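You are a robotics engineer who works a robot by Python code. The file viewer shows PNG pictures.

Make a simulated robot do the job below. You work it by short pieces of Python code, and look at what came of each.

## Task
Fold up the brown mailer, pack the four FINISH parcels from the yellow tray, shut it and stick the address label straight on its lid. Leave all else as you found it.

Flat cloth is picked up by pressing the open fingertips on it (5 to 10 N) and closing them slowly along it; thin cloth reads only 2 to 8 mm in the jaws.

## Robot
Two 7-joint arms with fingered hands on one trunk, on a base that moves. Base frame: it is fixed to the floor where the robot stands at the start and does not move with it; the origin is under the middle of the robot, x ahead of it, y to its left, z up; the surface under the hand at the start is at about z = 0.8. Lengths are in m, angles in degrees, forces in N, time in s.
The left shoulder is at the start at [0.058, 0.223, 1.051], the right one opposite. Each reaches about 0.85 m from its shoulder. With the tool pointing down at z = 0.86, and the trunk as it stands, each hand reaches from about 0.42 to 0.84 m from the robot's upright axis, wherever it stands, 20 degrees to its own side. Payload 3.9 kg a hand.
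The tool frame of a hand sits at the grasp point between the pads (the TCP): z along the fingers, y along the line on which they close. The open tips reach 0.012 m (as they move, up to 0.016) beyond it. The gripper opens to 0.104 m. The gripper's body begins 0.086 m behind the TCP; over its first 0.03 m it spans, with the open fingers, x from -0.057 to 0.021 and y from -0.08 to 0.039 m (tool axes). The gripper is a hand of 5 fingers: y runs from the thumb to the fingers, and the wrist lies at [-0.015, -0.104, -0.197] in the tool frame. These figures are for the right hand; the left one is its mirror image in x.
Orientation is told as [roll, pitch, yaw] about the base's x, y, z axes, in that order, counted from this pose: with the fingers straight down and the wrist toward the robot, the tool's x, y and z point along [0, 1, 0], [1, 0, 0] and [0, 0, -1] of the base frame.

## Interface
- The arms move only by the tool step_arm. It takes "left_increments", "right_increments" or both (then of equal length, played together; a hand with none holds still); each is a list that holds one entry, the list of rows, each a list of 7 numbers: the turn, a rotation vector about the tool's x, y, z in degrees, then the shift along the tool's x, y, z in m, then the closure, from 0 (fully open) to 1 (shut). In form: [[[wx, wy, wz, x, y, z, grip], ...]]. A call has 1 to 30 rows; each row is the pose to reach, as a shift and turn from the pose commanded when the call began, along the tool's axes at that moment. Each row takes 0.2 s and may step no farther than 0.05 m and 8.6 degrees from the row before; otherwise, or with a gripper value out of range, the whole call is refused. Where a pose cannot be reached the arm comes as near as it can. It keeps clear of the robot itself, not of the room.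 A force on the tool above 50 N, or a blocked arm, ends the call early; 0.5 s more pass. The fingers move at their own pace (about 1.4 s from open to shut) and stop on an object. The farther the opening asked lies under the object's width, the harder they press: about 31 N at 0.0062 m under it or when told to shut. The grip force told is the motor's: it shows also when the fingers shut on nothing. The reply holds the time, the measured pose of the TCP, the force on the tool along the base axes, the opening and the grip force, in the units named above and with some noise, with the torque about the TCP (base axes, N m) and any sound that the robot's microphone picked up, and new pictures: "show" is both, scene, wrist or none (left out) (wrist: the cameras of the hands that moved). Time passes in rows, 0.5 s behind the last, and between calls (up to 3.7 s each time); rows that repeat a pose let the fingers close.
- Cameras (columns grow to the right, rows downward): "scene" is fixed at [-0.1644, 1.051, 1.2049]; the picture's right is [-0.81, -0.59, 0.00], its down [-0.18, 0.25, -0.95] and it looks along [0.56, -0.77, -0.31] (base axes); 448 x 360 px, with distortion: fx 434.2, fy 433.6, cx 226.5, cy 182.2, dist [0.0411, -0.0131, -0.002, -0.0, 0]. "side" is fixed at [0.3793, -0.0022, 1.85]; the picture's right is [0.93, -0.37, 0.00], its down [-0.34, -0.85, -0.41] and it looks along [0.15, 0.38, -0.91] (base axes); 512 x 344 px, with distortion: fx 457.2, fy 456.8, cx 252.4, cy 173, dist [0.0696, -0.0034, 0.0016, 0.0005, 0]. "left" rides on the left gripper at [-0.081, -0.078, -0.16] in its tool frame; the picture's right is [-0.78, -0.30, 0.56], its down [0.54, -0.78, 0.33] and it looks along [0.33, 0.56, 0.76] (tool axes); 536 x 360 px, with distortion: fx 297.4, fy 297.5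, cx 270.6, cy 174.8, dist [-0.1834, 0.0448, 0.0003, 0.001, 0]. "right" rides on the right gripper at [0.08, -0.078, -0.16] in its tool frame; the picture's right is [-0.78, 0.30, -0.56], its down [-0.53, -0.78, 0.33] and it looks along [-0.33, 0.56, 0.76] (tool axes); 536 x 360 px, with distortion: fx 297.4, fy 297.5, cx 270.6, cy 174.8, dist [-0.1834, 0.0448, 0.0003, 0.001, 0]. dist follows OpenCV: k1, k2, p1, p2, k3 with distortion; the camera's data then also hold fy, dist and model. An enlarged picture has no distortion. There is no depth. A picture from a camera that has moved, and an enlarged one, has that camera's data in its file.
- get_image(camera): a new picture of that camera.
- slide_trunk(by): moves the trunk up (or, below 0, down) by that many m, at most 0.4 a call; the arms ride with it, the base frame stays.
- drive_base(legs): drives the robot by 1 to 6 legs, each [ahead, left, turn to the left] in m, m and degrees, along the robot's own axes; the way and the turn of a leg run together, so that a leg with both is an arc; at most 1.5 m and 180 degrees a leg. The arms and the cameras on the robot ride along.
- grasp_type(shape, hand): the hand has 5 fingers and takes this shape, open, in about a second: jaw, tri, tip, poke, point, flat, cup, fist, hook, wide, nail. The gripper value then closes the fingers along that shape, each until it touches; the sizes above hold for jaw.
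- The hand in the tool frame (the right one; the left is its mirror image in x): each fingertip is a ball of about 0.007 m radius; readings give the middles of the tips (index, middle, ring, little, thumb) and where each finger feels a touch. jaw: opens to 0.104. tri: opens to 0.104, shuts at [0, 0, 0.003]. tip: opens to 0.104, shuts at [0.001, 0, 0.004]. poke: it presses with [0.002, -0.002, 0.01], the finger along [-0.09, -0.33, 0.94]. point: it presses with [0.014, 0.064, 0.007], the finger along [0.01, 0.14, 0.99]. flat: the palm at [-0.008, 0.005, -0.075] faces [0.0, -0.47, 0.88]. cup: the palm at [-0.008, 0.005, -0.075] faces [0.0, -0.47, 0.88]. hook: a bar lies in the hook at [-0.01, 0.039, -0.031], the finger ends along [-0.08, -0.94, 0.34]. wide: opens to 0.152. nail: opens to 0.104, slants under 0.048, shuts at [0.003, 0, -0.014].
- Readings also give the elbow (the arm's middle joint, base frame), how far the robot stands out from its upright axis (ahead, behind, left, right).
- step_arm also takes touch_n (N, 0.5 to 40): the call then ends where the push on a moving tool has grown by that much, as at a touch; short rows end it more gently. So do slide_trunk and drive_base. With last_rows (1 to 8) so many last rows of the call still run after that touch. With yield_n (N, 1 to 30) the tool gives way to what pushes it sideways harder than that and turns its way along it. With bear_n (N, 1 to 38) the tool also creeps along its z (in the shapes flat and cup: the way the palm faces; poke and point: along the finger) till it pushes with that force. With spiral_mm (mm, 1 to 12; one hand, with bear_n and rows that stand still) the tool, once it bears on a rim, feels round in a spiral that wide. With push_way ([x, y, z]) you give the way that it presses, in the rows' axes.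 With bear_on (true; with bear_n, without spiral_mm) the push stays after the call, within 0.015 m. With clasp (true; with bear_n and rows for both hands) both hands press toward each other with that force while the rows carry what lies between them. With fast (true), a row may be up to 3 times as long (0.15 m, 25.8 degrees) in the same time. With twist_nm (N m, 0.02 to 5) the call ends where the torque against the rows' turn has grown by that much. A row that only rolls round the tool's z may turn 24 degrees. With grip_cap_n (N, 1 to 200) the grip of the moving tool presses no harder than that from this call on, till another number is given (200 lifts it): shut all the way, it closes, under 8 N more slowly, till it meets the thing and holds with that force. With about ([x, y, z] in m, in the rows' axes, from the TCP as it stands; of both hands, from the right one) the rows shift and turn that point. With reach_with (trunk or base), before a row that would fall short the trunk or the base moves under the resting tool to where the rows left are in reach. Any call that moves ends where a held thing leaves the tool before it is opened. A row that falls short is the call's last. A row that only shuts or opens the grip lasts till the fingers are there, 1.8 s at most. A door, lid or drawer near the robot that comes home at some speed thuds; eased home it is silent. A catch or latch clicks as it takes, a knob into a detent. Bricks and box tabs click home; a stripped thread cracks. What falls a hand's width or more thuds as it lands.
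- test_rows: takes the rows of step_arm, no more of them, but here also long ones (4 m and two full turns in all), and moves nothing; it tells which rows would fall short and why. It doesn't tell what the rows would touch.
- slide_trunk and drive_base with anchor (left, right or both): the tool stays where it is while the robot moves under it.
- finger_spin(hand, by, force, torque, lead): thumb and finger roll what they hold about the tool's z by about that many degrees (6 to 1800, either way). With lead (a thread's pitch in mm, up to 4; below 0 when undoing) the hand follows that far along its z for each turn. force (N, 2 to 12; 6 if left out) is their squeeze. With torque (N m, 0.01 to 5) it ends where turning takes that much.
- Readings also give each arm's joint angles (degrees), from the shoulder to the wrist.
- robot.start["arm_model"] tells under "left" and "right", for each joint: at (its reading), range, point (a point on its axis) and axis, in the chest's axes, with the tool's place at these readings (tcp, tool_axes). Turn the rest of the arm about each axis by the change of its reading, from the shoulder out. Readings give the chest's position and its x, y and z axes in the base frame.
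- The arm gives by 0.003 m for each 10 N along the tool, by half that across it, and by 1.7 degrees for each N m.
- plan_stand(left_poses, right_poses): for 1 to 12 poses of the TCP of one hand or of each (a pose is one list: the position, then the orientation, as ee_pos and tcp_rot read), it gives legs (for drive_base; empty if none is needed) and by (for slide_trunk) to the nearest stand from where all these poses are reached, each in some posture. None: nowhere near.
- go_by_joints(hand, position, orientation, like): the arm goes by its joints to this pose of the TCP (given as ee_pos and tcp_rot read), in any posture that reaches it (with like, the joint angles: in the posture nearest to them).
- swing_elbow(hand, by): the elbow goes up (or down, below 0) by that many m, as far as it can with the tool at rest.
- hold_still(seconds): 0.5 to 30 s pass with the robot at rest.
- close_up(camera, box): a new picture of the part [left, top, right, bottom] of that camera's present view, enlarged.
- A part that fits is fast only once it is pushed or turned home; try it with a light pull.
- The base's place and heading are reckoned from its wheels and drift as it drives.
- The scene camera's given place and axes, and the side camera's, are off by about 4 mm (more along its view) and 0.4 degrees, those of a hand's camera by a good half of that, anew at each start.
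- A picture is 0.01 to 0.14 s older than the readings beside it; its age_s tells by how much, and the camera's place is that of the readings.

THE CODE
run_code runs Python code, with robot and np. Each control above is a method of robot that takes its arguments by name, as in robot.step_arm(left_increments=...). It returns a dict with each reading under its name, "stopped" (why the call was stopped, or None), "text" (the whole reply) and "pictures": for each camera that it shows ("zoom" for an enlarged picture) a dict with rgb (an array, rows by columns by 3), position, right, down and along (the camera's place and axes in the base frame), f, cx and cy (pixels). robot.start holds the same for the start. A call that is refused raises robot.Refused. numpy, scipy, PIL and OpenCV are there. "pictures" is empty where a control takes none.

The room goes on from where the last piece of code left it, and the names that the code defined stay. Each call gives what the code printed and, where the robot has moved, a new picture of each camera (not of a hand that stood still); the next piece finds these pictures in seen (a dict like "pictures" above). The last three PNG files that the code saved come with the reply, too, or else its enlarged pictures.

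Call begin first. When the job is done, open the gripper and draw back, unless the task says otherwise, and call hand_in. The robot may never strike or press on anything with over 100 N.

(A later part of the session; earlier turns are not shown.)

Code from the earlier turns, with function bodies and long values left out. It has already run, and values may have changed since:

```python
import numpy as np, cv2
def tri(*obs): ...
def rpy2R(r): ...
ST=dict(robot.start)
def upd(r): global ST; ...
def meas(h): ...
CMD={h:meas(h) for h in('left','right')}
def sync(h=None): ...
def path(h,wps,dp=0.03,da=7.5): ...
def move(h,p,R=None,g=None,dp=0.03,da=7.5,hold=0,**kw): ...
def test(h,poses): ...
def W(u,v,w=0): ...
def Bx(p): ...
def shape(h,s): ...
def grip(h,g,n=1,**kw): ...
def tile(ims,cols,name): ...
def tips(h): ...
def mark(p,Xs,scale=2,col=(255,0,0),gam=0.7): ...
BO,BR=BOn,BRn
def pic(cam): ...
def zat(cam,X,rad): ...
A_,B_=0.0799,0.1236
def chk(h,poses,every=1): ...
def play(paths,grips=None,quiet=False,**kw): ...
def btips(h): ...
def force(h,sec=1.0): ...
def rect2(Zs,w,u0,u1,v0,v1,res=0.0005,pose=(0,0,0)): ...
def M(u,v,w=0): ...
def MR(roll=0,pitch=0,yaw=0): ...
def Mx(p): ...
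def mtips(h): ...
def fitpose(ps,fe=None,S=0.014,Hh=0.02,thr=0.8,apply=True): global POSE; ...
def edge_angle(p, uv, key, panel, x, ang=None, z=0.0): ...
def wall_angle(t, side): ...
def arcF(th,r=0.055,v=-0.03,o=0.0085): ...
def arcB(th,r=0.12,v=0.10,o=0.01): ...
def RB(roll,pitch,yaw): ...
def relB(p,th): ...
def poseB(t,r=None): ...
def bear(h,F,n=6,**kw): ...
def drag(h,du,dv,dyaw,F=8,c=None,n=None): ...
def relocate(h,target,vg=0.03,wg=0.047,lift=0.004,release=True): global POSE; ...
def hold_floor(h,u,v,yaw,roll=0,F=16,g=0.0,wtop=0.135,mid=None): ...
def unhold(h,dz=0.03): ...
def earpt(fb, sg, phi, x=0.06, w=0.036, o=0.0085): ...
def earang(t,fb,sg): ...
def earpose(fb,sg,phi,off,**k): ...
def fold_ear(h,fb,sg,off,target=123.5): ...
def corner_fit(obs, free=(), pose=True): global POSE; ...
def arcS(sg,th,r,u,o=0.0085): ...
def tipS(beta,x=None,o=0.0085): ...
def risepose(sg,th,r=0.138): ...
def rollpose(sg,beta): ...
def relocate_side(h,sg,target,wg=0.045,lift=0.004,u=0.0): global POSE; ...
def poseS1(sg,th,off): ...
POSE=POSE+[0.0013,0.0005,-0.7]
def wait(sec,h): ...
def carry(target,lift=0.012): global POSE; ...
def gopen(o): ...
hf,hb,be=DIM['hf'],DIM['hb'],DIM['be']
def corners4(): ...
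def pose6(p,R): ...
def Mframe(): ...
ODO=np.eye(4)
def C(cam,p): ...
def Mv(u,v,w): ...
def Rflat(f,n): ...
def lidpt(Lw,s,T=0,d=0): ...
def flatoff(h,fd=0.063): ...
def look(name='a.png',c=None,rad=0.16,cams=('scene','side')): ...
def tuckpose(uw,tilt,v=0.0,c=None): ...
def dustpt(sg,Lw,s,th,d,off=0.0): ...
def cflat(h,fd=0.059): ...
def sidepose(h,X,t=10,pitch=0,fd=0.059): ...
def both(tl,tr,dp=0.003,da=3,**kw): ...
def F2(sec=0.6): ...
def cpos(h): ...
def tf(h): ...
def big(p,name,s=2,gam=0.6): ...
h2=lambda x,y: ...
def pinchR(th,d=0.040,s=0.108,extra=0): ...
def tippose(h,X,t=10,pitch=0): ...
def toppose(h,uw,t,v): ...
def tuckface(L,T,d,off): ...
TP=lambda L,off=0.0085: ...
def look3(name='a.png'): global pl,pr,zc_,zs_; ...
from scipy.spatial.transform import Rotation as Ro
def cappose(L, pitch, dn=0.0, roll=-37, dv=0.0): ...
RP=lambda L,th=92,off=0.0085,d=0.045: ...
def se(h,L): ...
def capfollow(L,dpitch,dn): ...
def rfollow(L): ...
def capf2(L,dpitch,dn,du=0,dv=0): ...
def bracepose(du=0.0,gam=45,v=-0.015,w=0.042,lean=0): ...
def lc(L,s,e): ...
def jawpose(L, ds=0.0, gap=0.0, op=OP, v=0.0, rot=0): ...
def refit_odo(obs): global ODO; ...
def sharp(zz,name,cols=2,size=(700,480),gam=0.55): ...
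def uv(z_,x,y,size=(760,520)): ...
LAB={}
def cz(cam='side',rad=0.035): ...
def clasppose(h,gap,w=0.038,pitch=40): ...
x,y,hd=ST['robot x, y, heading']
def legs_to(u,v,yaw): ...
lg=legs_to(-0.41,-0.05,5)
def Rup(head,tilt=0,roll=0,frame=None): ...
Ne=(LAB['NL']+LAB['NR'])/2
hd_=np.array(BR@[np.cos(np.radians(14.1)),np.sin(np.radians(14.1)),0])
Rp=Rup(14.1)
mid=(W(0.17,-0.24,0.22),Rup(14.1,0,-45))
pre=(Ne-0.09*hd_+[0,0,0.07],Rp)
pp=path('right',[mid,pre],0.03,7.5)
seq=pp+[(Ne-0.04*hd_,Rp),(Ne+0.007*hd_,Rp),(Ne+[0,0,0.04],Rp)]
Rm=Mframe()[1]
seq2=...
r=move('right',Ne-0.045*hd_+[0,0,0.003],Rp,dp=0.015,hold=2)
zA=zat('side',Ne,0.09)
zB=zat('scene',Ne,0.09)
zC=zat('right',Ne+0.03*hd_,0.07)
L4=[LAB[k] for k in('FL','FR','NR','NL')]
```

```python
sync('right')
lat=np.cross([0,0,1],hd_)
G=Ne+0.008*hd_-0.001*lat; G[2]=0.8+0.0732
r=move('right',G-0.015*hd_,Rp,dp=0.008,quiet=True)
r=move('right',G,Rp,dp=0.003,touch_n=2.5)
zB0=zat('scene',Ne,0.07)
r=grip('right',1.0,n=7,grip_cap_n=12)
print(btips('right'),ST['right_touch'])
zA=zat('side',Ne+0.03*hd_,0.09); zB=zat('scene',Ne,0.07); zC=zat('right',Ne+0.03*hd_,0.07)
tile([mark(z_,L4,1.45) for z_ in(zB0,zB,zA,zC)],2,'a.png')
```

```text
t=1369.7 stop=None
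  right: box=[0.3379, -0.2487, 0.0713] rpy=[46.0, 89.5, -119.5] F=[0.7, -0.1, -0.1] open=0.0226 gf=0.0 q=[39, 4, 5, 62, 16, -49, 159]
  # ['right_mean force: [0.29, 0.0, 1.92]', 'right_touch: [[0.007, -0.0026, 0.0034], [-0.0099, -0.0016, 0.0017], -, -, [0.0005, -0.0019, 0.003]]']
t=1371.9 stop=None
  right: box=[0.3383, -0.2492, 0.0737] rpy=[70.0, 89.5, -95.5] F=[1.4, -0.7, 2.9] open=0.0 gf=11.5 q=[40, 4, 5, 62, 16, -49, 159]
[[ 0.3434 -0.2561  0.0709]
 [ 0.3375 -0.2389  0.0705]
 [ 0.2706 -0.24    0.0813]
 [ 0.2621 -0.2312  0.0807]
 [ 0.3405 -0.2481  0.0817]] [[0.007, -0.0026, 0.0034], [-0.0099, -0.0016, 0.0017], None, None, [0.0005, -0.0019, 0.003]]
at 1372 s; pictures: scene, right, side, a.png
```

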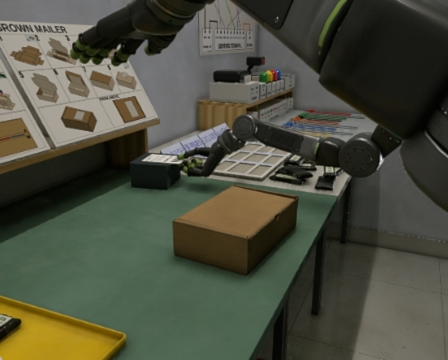

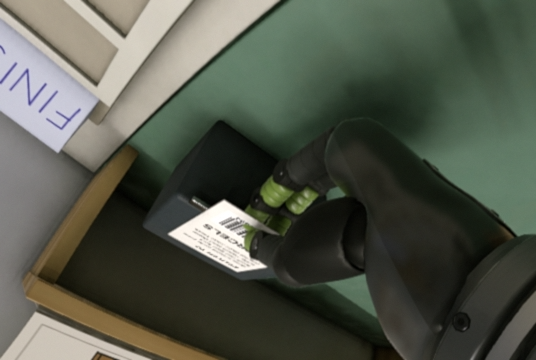

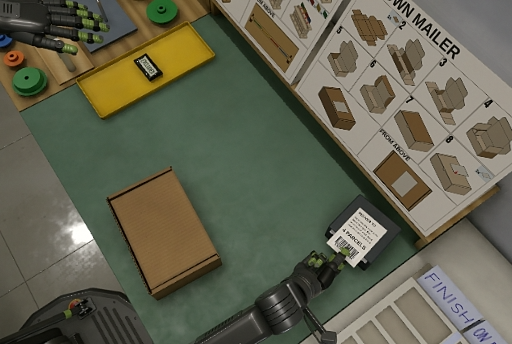

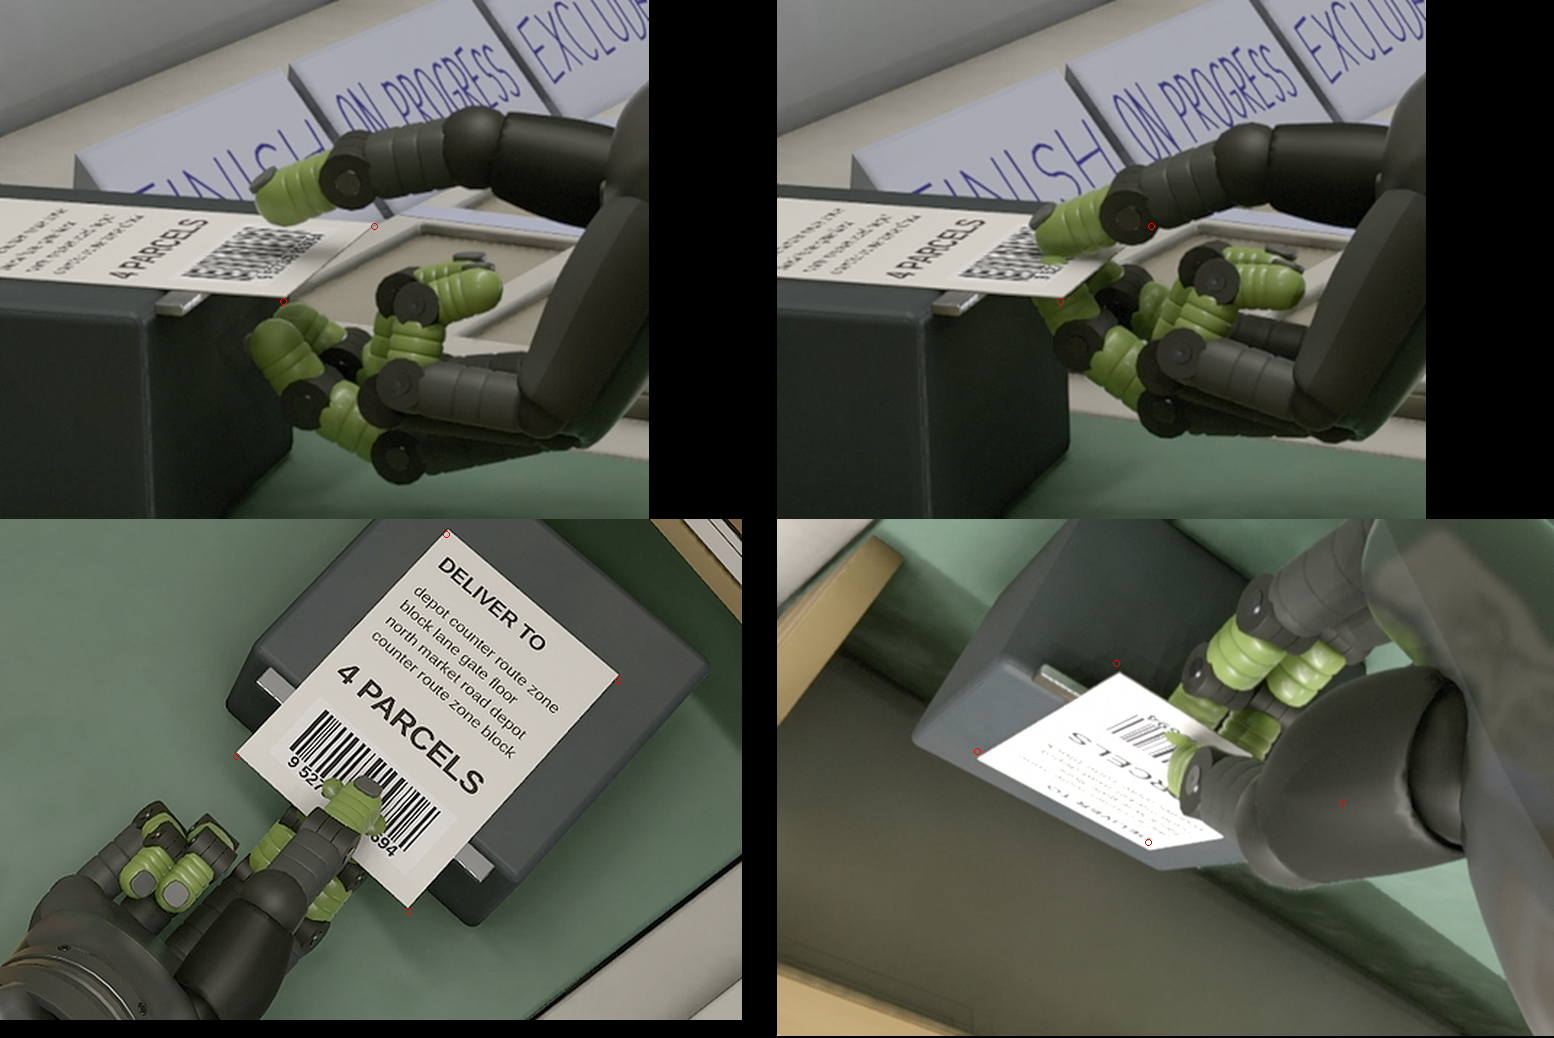

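```python
p,R=CMD['right']
for k in range(1,6):
    r=move('right',p+np.array([0,0,0.002+0.002*k])-0.002*k*hd_,R,dp=0.001,touch_n=6,quiet=True)
    print(k,r['stopped'],np.round(BR.T@np.array(robot.hold_still(seconds=0.5)['right_mean force']),1),r['right_opening'],r['right_grasp_force'],[l for l in r['text'].split('\n') if 'sound' in l])
    if r['stopped']: break
zA=zat('side',Ne+0.03*hd_,0.09); zB=zat('scene',Ne+0.03*hd_,0.09); zC=zat('right',Ne+0.03*hd_,0.07)
tile([mark(z_,L4,1.45) for z_ in(zB,zA,zC)],2,'a.png')
```

```text
1 None [0.2 0.2 0. ] 0.0 12.3 []
2 None [-0.1 -0.4  0. ] 0.0 12.4 []
3 None [0.  0.2 0.4] 0.0 11.9 []
4 None [ 0.2 -0.1  0. ] 0.0 11.7 []
5 None [ 0.2 -0.   0. ] 0.0 11.3 []
at 1381 s; pictures: scene, right, side, a.png
```

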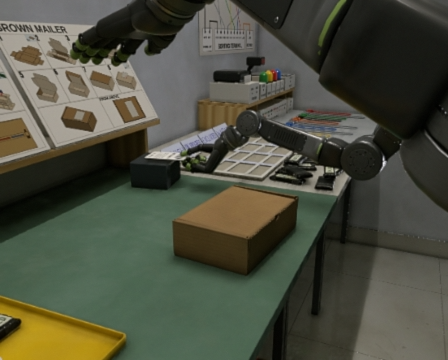

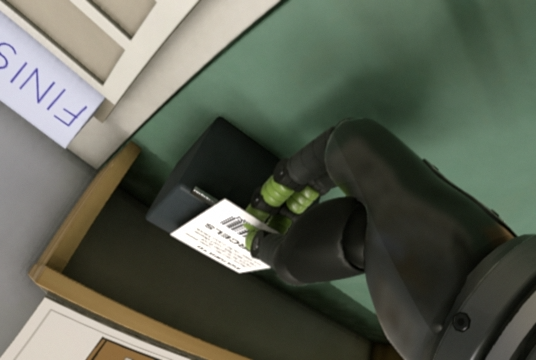

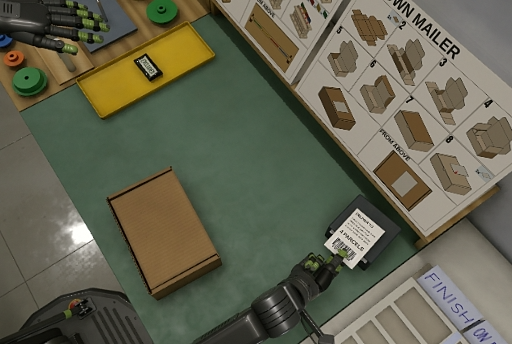

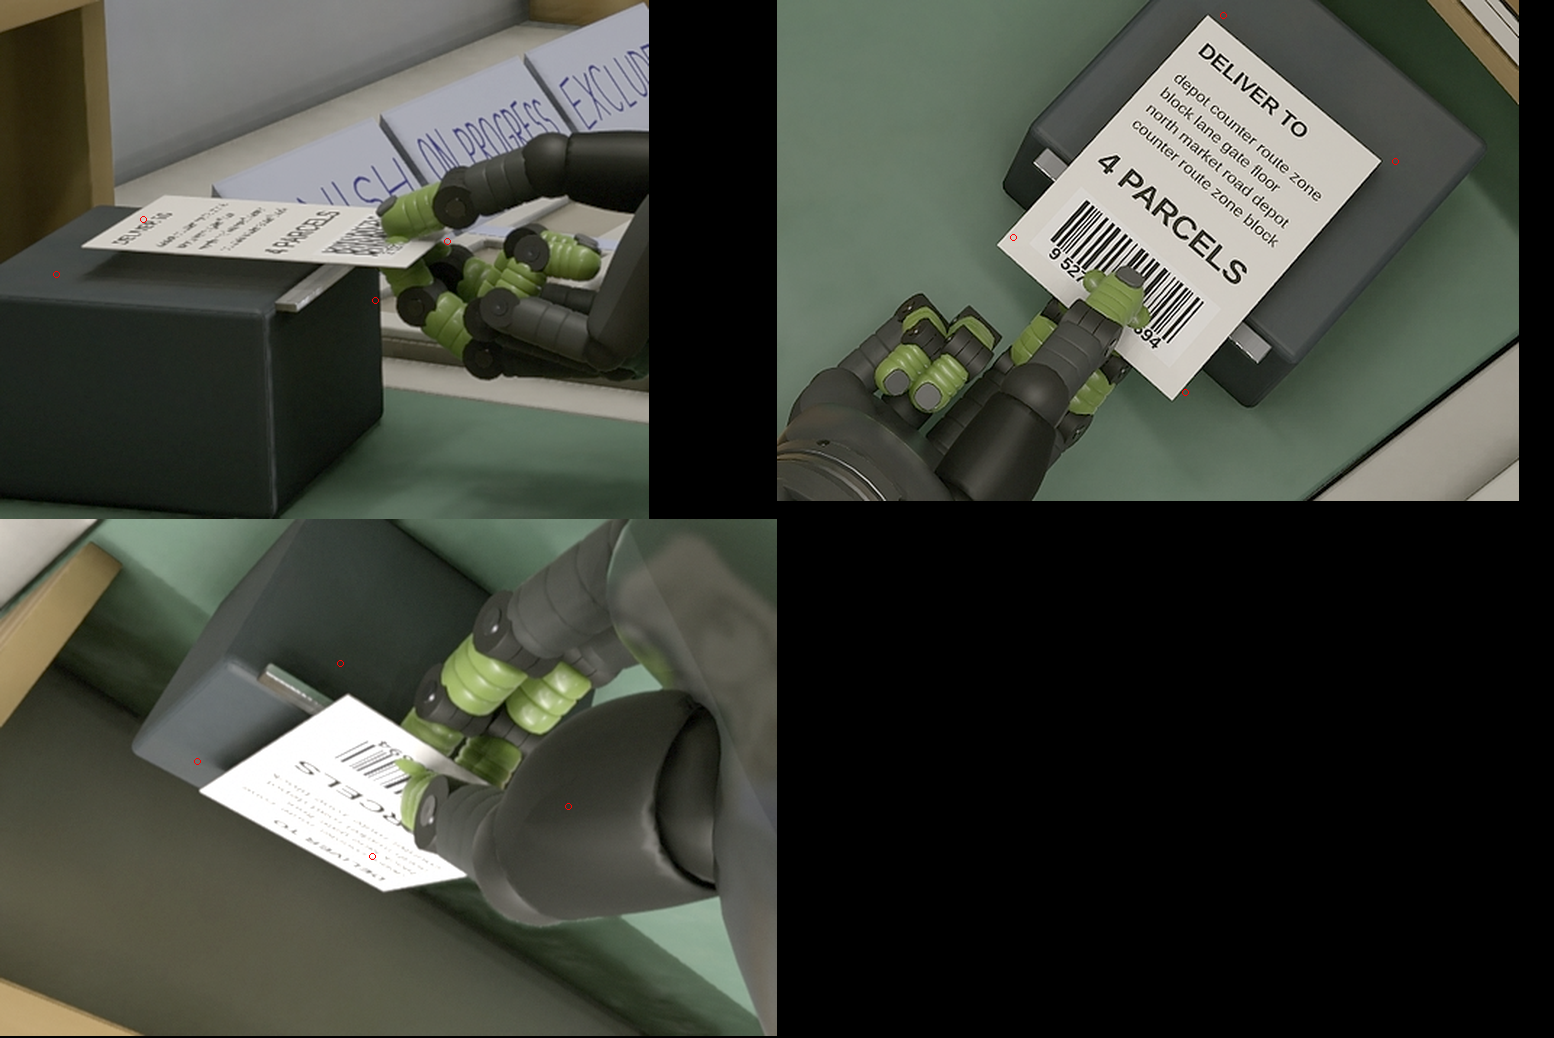

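```python
p,R=CMD['right']
pp=path('right',[(p+[0,0,0.03]-0.03*hd_,R),(W(0.22,-0.22,0.17),Rup(6,8))],0.015,4)
t=test('right',pp); print(t[:100])
r=play({'right':pp},{'right':1.0})
wait(0.6,'right'); sync('right')
p,R=meas('right'); Lc=p+R@np.array([0,0,0.05])
zA=zat('side',Lc,0.075); zB=zat('scene',Lc,0.08); zC=zat('right',Lc,0.07); zD=zat('left',Lc,0.08)
sharp([zA,zB,zC,zD],'a.png',size=(760,520),gam=1.0)
```

```text
every row is in reach
right fingertips at the last pose, as now bent (base frame): [[0.535, 0.144, 0
  # ['right_touch: [[0.0079, -0.0016, 0.0028], [-0.0103, -0.001, 0.0027], -, -, [-0.0011, -0.002, 0.0027]]']
t=1383.2 stop=None
  right: box=[0.2211, -0.2197, 0.1715] rpy=[1.8, 81.8, -171.8] F=[0.0, -0.5, 0.9] open=0.0 gf=11.7 q=[31, -8, 5, 102, -5, -86, 172]
['right_mean force: [0.31, 0.0, 0.18]', 'right_opening: 0.0']
at 1384 s; pictures: scene, right, side, a.png
```

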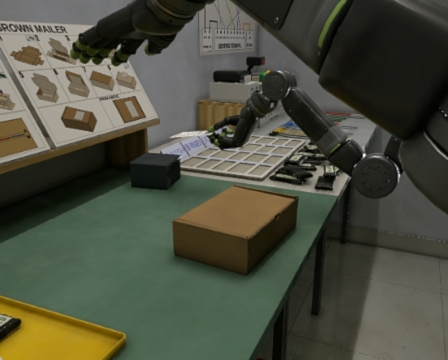

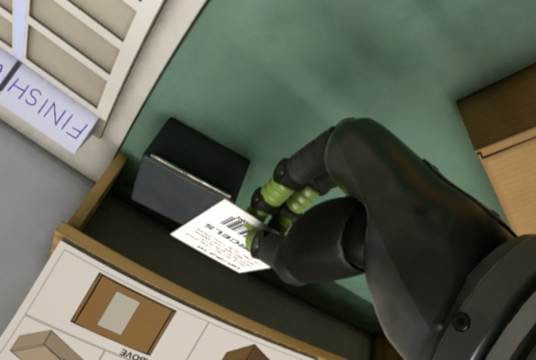

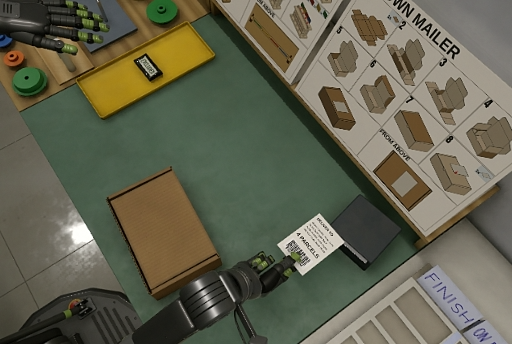

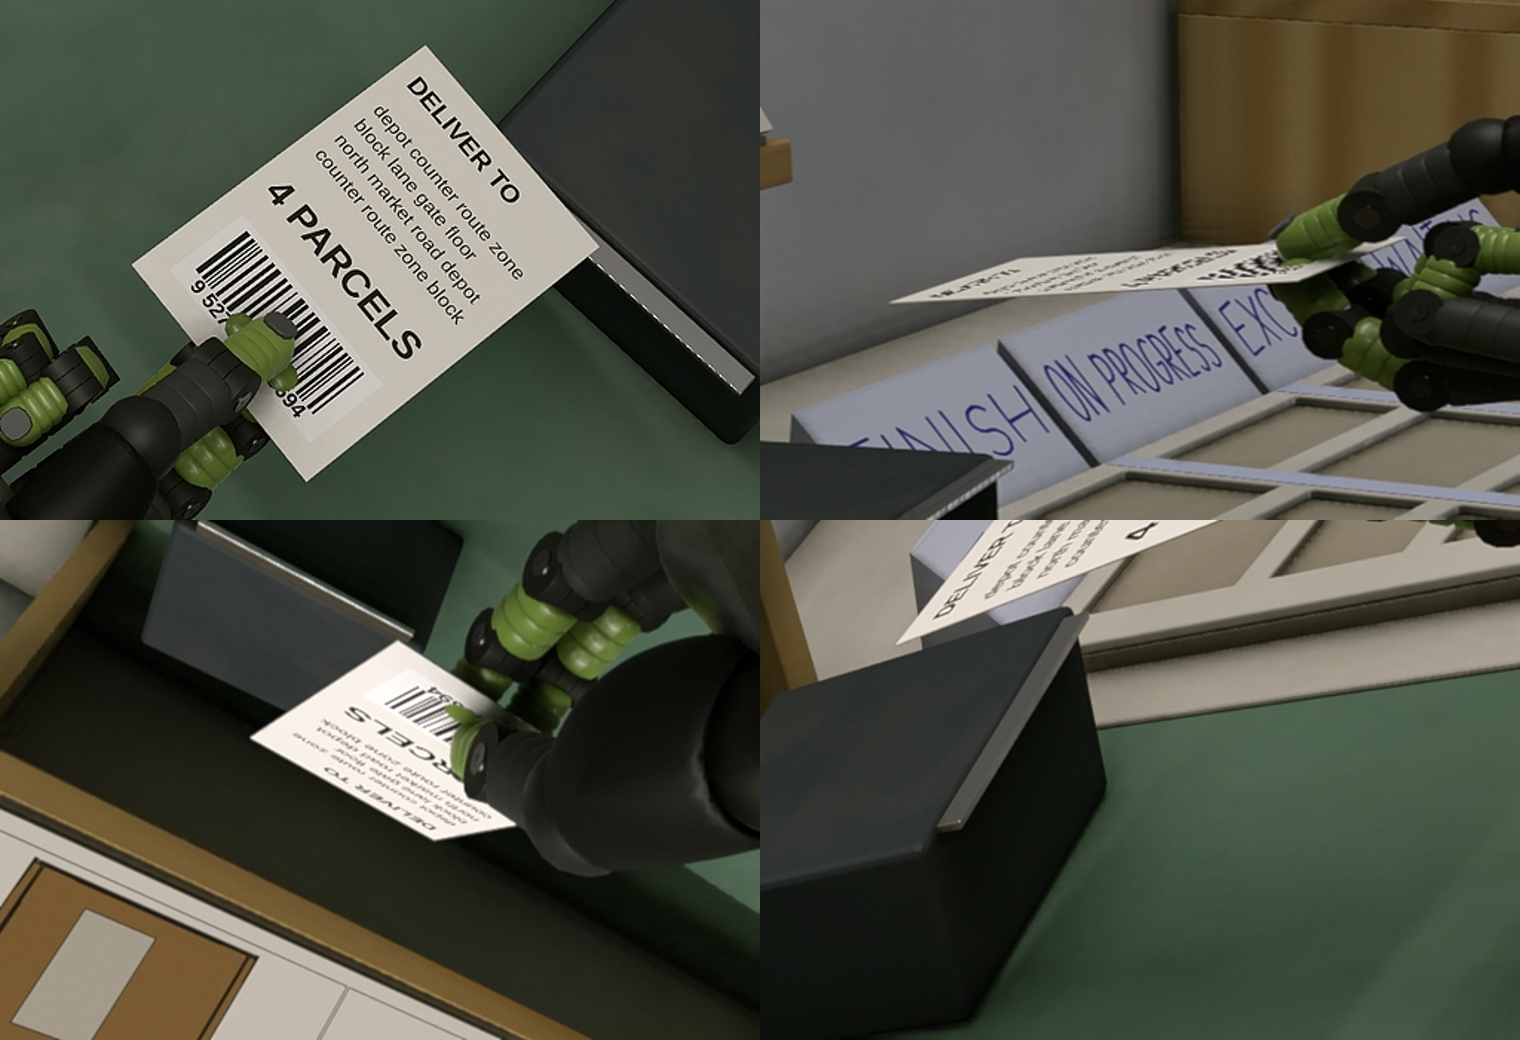

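```python
sz=(760,520)
U=lambda z,x,y: (z,uv(z,x,y,sz))
pts={'FL':[U(zA,425,45),U(zB,130,302),U(zC,434,320),U(zD,136,124)],
'FR':[U(zA,599,246),U(zB,265,257),U(zC,250,219)],
'NR':[U(zA,306,481),U(zB,645,238),U(zC,392,121)],
'NL':[U(zA,132,264),U(zB,512,283)]}
p,R=meas('right'); LC={}
for k,o in pts.items():
    X,res=tri(*o); LC[k]=R.T@(X-p); print(k,Bx(X).round(4),LC[k].round(4),np.round(res,4))
print(ODO.round(4)); print(POSE)
sharp([zA,zB,zC,zD],'a.png',2,sz)
```

```text
FL [ 0.318  -0.1653  0.1576] [-0.0436 -0.0006  0.1029] [0.0016 0.0003 0.0006 0.0017]
FR [ 0.3273 -0.2413  0.1569] [0.033  0.0003 0.1041] [0.0013 0.0015 0.0003]
NR [ 0.216  -0.2549  0.1714] [ 0.0346  0.0018 -0.009 ] [0.0005 0.0005 0.0008]
NL [ 0.2089 -0.1772  0.1717] [-0.0435  0.0009 -0.0077] [0.0022 0.0022]
[[ 1.      0.01    0.     -0.0043]
 [-0.01    1.      0.     -0.0038]
 [ 0.      0.      1.      0.    ]
 [ 0.      0.      0.      1.    ]]
[ 0.026  0.008 -2.   ]
at 1384 s; pictures: a.png
```

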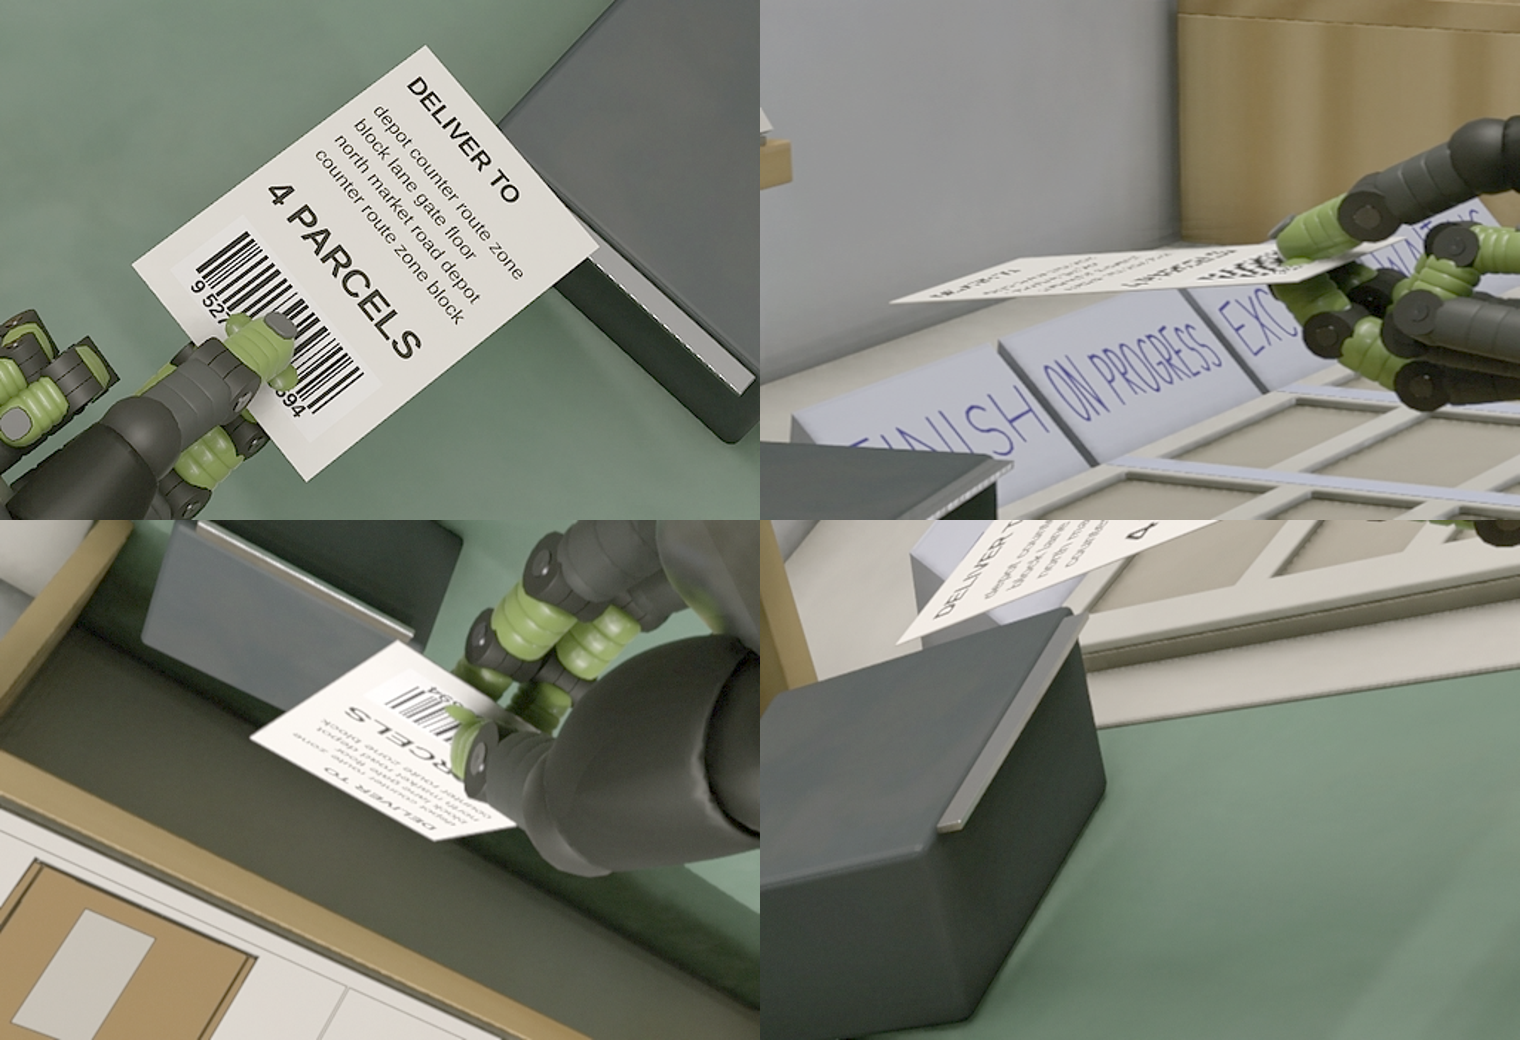

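```python
ps=pic('scene'); pd=pic('side'); pl=pic('left'); pr=pic('right')
tile([big(ps,'t.png',1.6),big(pd,'t.png',1.5),big(pl,'t.png',1.4),big(pr,'t.png',1.4)],2,'a.png')
for h in('left','right'):
    p,R=meas(h); print(h,Bx(p).round(3),(BR.T@R).round(2))
print({k:v for k,v in ST.items() if k not in('pictures','text')})
print(legs_to(-0.56,0.15,-2))
```

```text
left [0.022 0.315 0.33 ] [[ 0.36  0.9   0.24]
 [ 0.93 -0.35 -0.09]
 [-0.    0.26 -0.97]]
right [ 0.221 -0.22   0.172] [[ 0.11 -0.14  0.98]
 [-0.99 -0.02  0.11]
 [ 0.   -0.99 -0.14]]
{'stopped': None, 'clock': 1383.8, 'left_ee_pos': [0.2592, 0.6547, 1.1305], 'left_tcp_rot': [-0.1, -15.0, -13.1], 'left_wrist_force': [-0.7, -0.1, 0.2], 'left_torque': [0.01, 0.03, -0.01], 'left_opening': 0.0, 'left_grasp_force': 0.0, 'left_shape': 'flat', 'left_fingertips': [[-0.0114, 0.093, -0.0204], [0.011, 0.1063, -0.0195], [0.0325, 0.0982, -0.024], [0.0552, 0.0746, -0.0366], [-0.0405, 0.0566, -0.047]], 'left_joint angles': [60.2, 78.5, -34.3, 114.1, 87.8, -63.4, 8.1], 'left_elbow': [-0.1437, 0.7807, 1.1631], 'right_ee_pos': [0.5315, 0.1529, 0.9717], 'right_tcp_rot': [1.9, 81.9, -163.9], 'right_wrist_force': [0.3, 0.4, -0.8], 'right_torque': [-0.02, -0.01, -0.04], 'right_opening': 0.0, 'right_grasp_force': 11.8, 'right_shape': 'tri', 'right_fingertips': [[0.0076, 0.0048, 0.0028], [-0.0092, 0.0046, 0.0014], [-0.0247, -0.004, -0.0659], [-0.0371, -0.0062, -0.0709], [-0.0011, -0.0063, 0.0027]], 'right_joint angles': [31.3, -7.7, 4.8, 102.2, -5.0, -86.4, 172.3], 'right_elbow': [0.1121, 0.0979, 0.9184], 'trunk travel left (down, up)': [-0.306, 0.086], 'robot x, y, heading': [-0.1217, 0.2326, 12.6], 'stands out': [0.633, 0.364, 0.616, 0.282], 'chest position': [-0.1405, 0.2303, 1.1912], 'chest axes': [[0.9758, 0.217, -0.0286], [-0.2171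, 0.9761, -0.0017], [0.0276, 0.0078, 0.9996]], 'arm_model': {'left': {'at': [28.16, 95.81, 27.27, 112.94, 98.48, -95.88, 25.6], 'range': [[-66.0, 170.0], [-23.0, 147.0], [-147.0, 147.0], [2.0, 144.0], [-164.0, 164.0], [-115.0, 115.0], [-172.0, 172.0]], 'point': [[0.0388, 0.1513, 0.0008], [0.0388, 0.2208, 0.001], [0.0341, 0.3186, 0.0099], [0.0344, 0.5457, 0.0473], [0.0903, 0.5219, 0.1252], [0.2017, 0.4331, 0.2735], [0.2417, 0.4332, 0.2357]], 'axis': [[0.0004, -1.0, -0.0021], [0.8812, -0.0007, 0.4728], [0.0482, -0.9947, -0.0913], [0.8217, 0.0915, -0.5625], [-0.5417, 0.4318, -0.7212], [-0.2961, -0.901, -0.317], [-0.7271, -0.0026, 0.6866]], 'slides': [False, False, False, False, False, False, False], 'tcp': [0.3377, 0.4187, 0.0965], 'tool_axes': [[-0.0006, 1.0, 0.0032], [0.9859, 0.0, 0.1675], [0.1675, 0.0033, -0.9859]]}, 'right': {'at': [122.41, 10.02, -68.69, 99.62, -101.38, 110.35, -95.05], 'range': [[-66.0, 170.0], [-23.0, 147.0], [-147.0, 147.0], [2.0, 144.0], [-164.0, 164.0], [-115.0, 115.0], [-172.0, 172.0]], 'point': [[0.0389, -0.1558, 0.0002], [0.039, -0.2253, 0.0], [0.1206, -0.2425, 0.0519], [0.31, -0.2642, 0.181], [0.3072, -0.1743, 0.2219], [0.2667, 0.0175, 0.284], [0.3067, 0.0177, 0.2462]], 'axis': [[0.0004, -1.0, -0.0021], [0.5367, 0.002, -0.8437], [0.8309, -0.1748, 0.5282], [-0.5533, -0.3597, 0.7513], [-0.1967, 0.9329, 0.3018], [-0.6844, 0.0897, -0.7236], [0.7267, 0.0027, -0.6869]], 'slides': [False, False, False, False, False, False, False], 'tcp': [0.4026, 0.0332, 0.107], 'tool_axes': [[-0.0008, 1.0, 0.0032], [0.986, 0.0002, 0.167], [0.167, 0.0032, -0.986]]}}, "left joints allow a turn about the tool's z of": [170.0, -160.0], 'left_mean force': [-0.02, -0.27, 0.36], 'right_mean force': [0.31, 0.0, 0.18], "right joints allow a turn about the tool's z of": [10.0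, -360.0], 'right_touch': [[0.0078, -0.0012, 0.0028], [-0.0097, -0.0017, 0.0017], None, None, [-0.0006, -0.0023, 0.0033]], 'stopped in row 12 (right hand)': "the force on the tool changed by as much as was asked; the commanded pose now lies on the row's line, as far along as the tool got", 'stopped in row 11 (right hand)': "the force on the tool changed by as much as was asked; the commanded pose now lies on the row's line, as far along as the tool got", 'left_touch': [[-0.0116, 0.0942, -0.0204], [0.0112, 0.1026, -0.0148], [0.0333, 0.0956, -0.0202], None, None], 'stopped in row 6 (left hand)': "the force on the tool changed by as much as was asked; the commanded pose now lies on the row's line, as far along as the tool got", 'left_still pressing with': 2.5, 'right hand out of reach, approached as far as the arm can': 'row 7 (row 7: joint 4 at its end (1 is at the shoulder); short by 0.01 m and 2.0 degrees)', 'stopped in row 14 (right hand)': "the force on the tool changed by as much as was asked; the commanded pose now lies on the row's line, as far along as the tool got", 'right_still pressing with': 20, 'left hand out of reach, approached as far as the arm can': 'row 5 (row 5: joint 4 at its end (1 is at the shoulder); short by 0.005 m and 0.0 degrees)', 'stopped in row 8 (right hand)': "the force on the tool changed by as much as was asked; the commanded pose now lies on the row's line, as far along as the tool got", 'stopped in row 8 (left hand)': "the force on the tool changed by as much as was asked; the commanded pose now lies on the row's line, as far along as the tool got", 'stopped in row 15 (right hand)': "the force on the tool changed by as much as was asked; the commanded pose now lies on the row's line, as far along as the tool got", 'stopped in row 7 (right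 hand)': 'the held thing left the tool; the commanded pose is now the measured one', 'heard': 'click, click, click, click', 'stopped in row 15 (left hand)': "the force on the tool changed by as much as was asked; the commanded pose now lies on the row's line, as far along as the tool got", 'stopped in row 2 (left hand)': "the force on the tool changed by as much as was asked; the commanded pose now lies on the row's line, as far along as the tool got", 'stopped in row 13 (left hand)': "the force on the tool changed by as much as was asked; the commanded pose now lies on the row's line, as far along as the tool got", 'stopped in row 9 (left hand)': "the force on the tool changed by as much as was asked; the commanded pose now lies on the row's line, as far along as the tool got", 'stopped in row 14 (left hand)': "the force on the tool changed by as much as was asked; the commanded pose now lies on the row's line, as far along as the tool got", 'stopped in row 12 (left hand)': "the force on the tool changed by as much as was asked; the commanded pose now lies on the row's line, as far along as the tool got", 'stopped in row 19 (left hand)': "the force on the tool changed by as much as was asked; the commanded pose now lies on the row's line, as far along as the tool got"}
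[[-0.12917606087043676, 0.21059804950631142, 0], [0, 0, -6.59]]
at 1384 s; pictures: t.png, a.png
```

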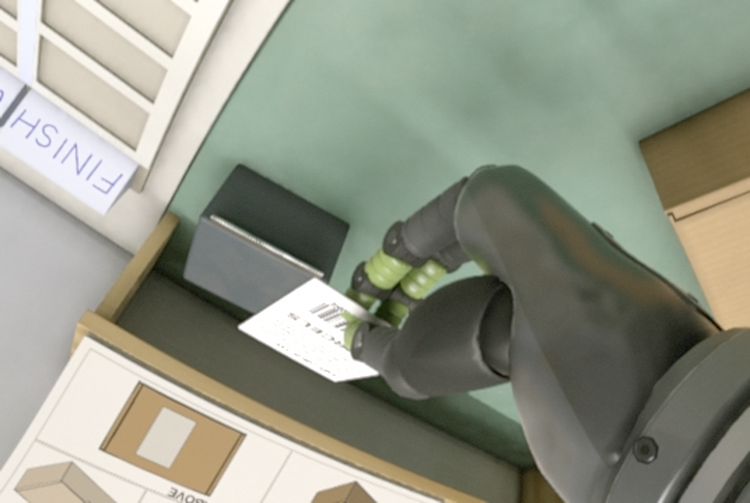

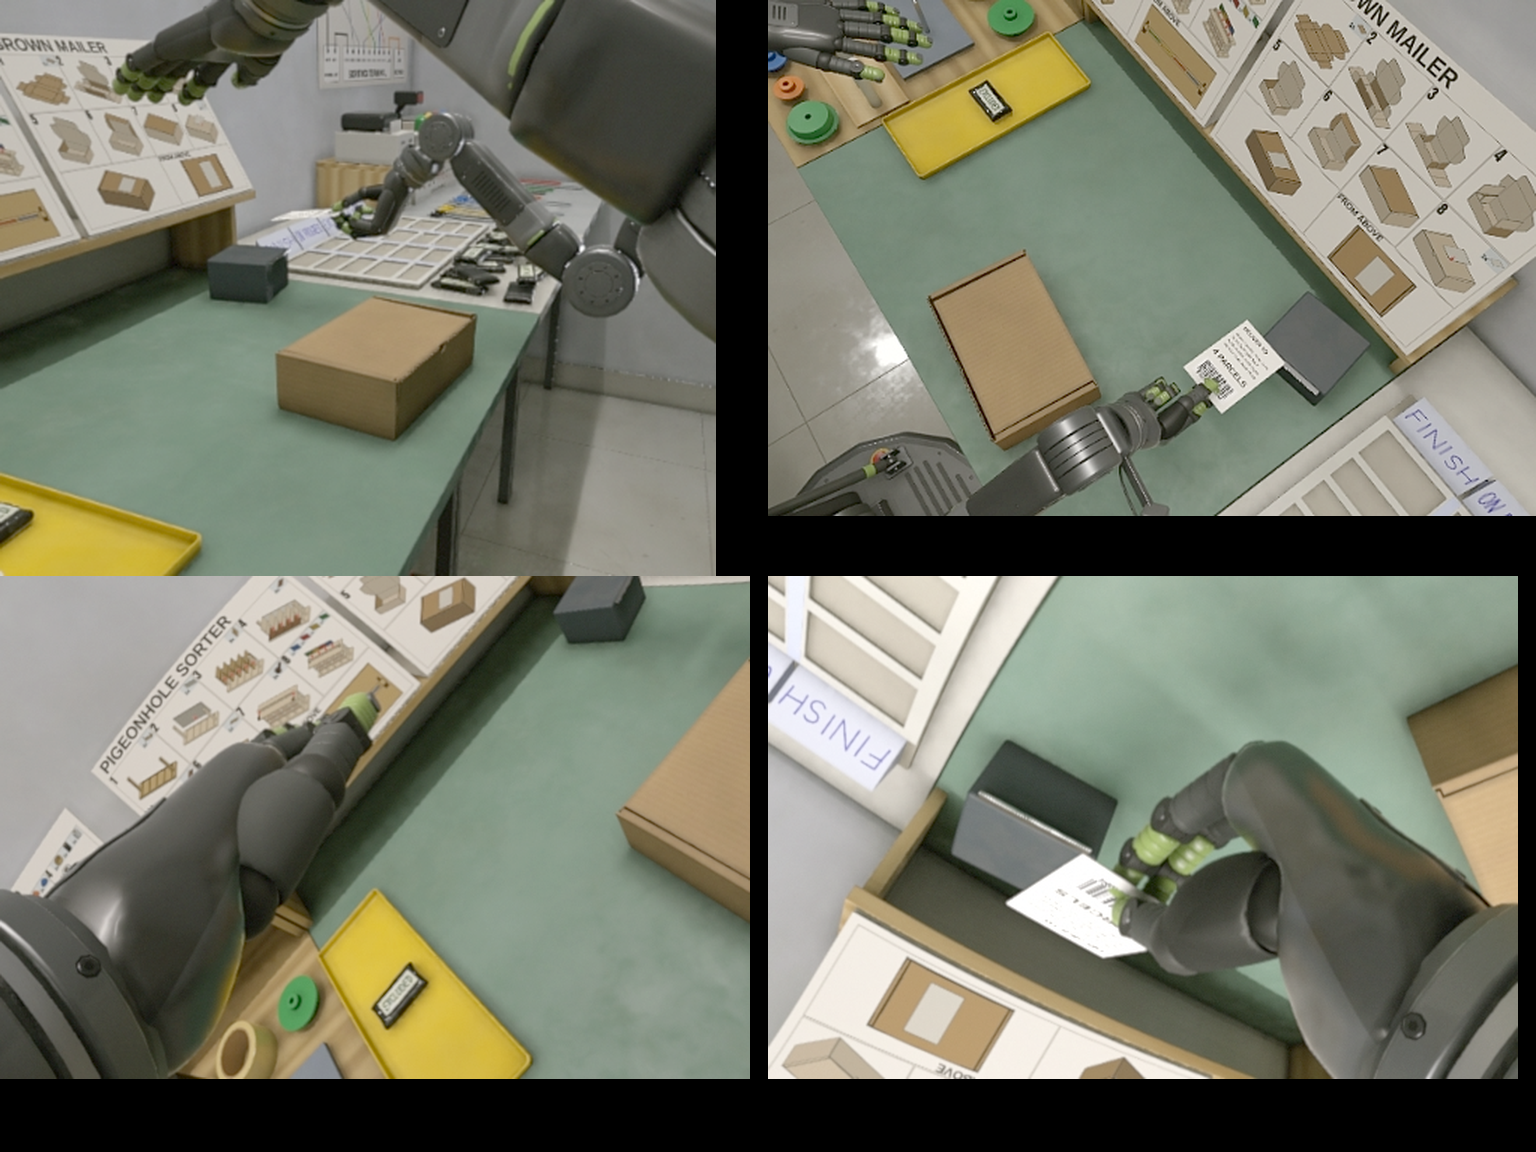

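```python
z1=robot.close_up(camera='side',box=[355,130,495,225])['pictures']['zoom']
z2=robot.close_up(camera='right',box=[50,255,200,358])['pictures']['zoom']
sharp([z1,z2],'a.png',2,(760,520),gam=0.9)
```

```text
at 1384 s; pictures: a.png
```

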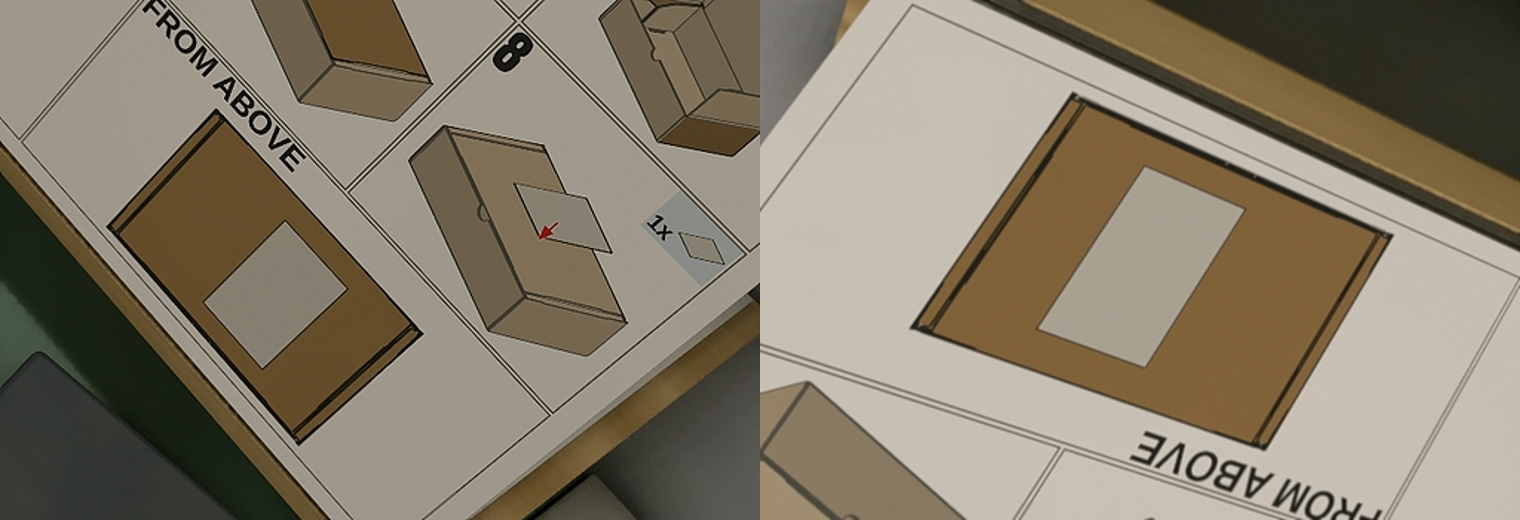

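```python
print(A_,B_,be,hf,hb)
a_,b_=A_+0.002,0.1255
dst=np.float32([[a_,b_],[-a_,b_],[-a_,-b_],[a_,-b_]])
for box_,lab in [([(218,110),(108,227),(298,443),(422,334)],[(285,220),(203,302),(263,369),(348,289)]),([(1266,450),(1392,235),(1074,93),(911,328)],[(1145,368),(1245,209),(1145,165),(1037,329)])]:
    H=cv2.getPerspectiveTransform(np.float32(box_),dst); q=cv2.perspectiveTransform(np.float32([lab]),H)[0]; print(q.round(4),q.mean(0).round(4))
```

```text
0.0799 0.1236 0.1206 0.0724 0.0739
[[ 0.0582  0.0196]
 [-0.0589  0.0187]
 [-0.0582 -0.0589]
 [ 0.0586 -0.0581]] [-0.0001 -0.0197]
[[ 0.0587  0.0175]
 [-0.058   0.0176]
 [-0.0585 -0.0592]
 [ 0.0585 -0.0589]] [ 0.0001 -0.0208]
at 1384 s; pictures: none, as the robot has not moved
```

```python
shape('left','poke')
RL=BR@rpy2R([0,-20,-35])
print((BR.T@RL).round(2))
pp=path('left',[(W(0.03,0.10,0.28),RL)])
print(test('left',pp))
```

```text
[[ 0.57  0.77  0.28]
 [ 0.82 -0.54 -0.2 ]
 [-0.    0.34 -0.94]]
every row is in reach
left fingertips at the last pose, as now bent (base frame): [[0.301, 0.438, 1.077], [0.285, 0.459, 1.117], [0.287, 0.475, 1.123], [0.291, 0.488, 1.128], [0.281, 0.437, 1.114]]
at 1385 s; pictures: scene, side
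```

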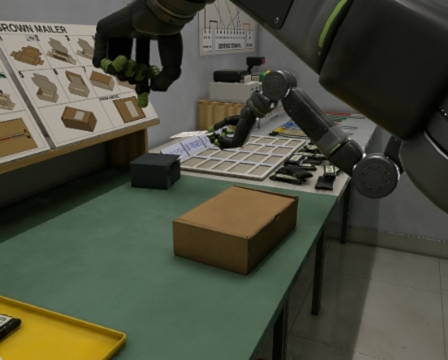

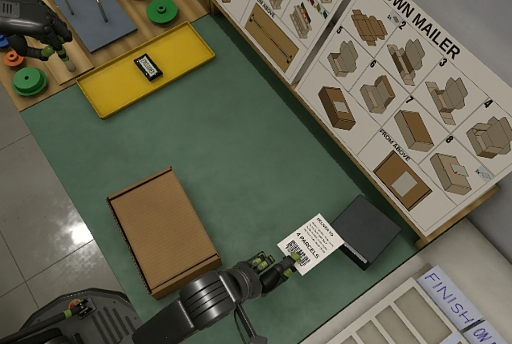

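```python
play({'left':pp},{'left':0.0})
print('elbows',Bx(ST['left_elbow']).round(3),Bx(ST['right_elbow']).round(3),ST['stands out'],ST['left_fingertips'])
```

```text
t=1387.3 stop=None
  left: box=[0.0322, 0.1003, 0.2769] rpy=[-0.2, -20.2, -34.8] F=[-0.2, 0.4, 0.2] open=0.0 gf=0.1 q=[61, 52, -45, 127, 61, -65, 27]
elbows [-0.24   0.436  0.292] [-0.202 -0.216  0.118] [0.633, 0.364, 0.548, 0.283] [[-0.0023, 0.0002, 0.0032], [0.0095, -0.0043, -0.0473], [0.0246, -0.0066, -0.0555], [0.0378, -0.0091, -0.0609], [-0.0057, -0.0035, -0.0407]]
at 1387 s; pictures: scene, left, side
```

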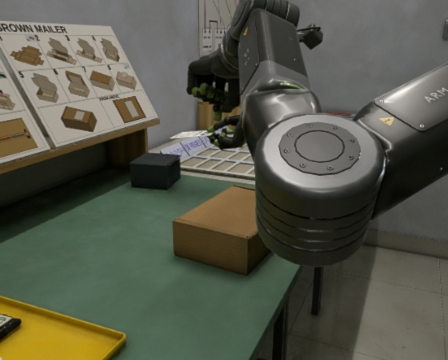

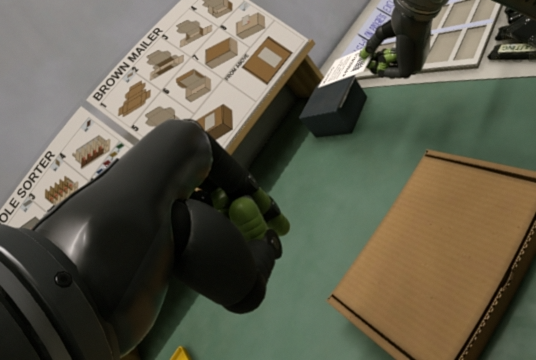

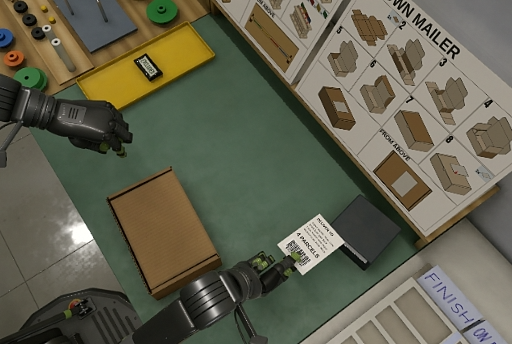

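```python
r=upd(robot.drive_base(legs=legs_to(-0.56,-0.05,-1))); sync(); print(r['stopped'],ST['robot x, y, heading'])
r=upd(robot.drive_base(legs=legs_to(-0.56,0.13,-1)[:1])); sync(); print(r['stopped'],ST['robot x, y, heading'])
for h in('left','right'): print(h,Mx(meas(h)[0]).round(3),Mx(ST[h+'_elbow']).round(3),ST[h+'_joint angles'])
look3()
```

```text
None [-0.2618, 0.2106, 6.5]
None [-0.2909, 0.3949, 6.9]
left [-0.138  0.224  0.278] [-0.391  0.577  0.29 ] [60.7, 51.5, -44.7, 127.0, 60.8, -65.3, 27.1]
right [ 0.03  -0.105  0.169] [-0.392 -0.073  0.119] [31.3, -7.8, 4.7, 102.2, -5.2, -86.5, 172.3]
at 1392 s; pictures: scene, right, left, side, a.png
```

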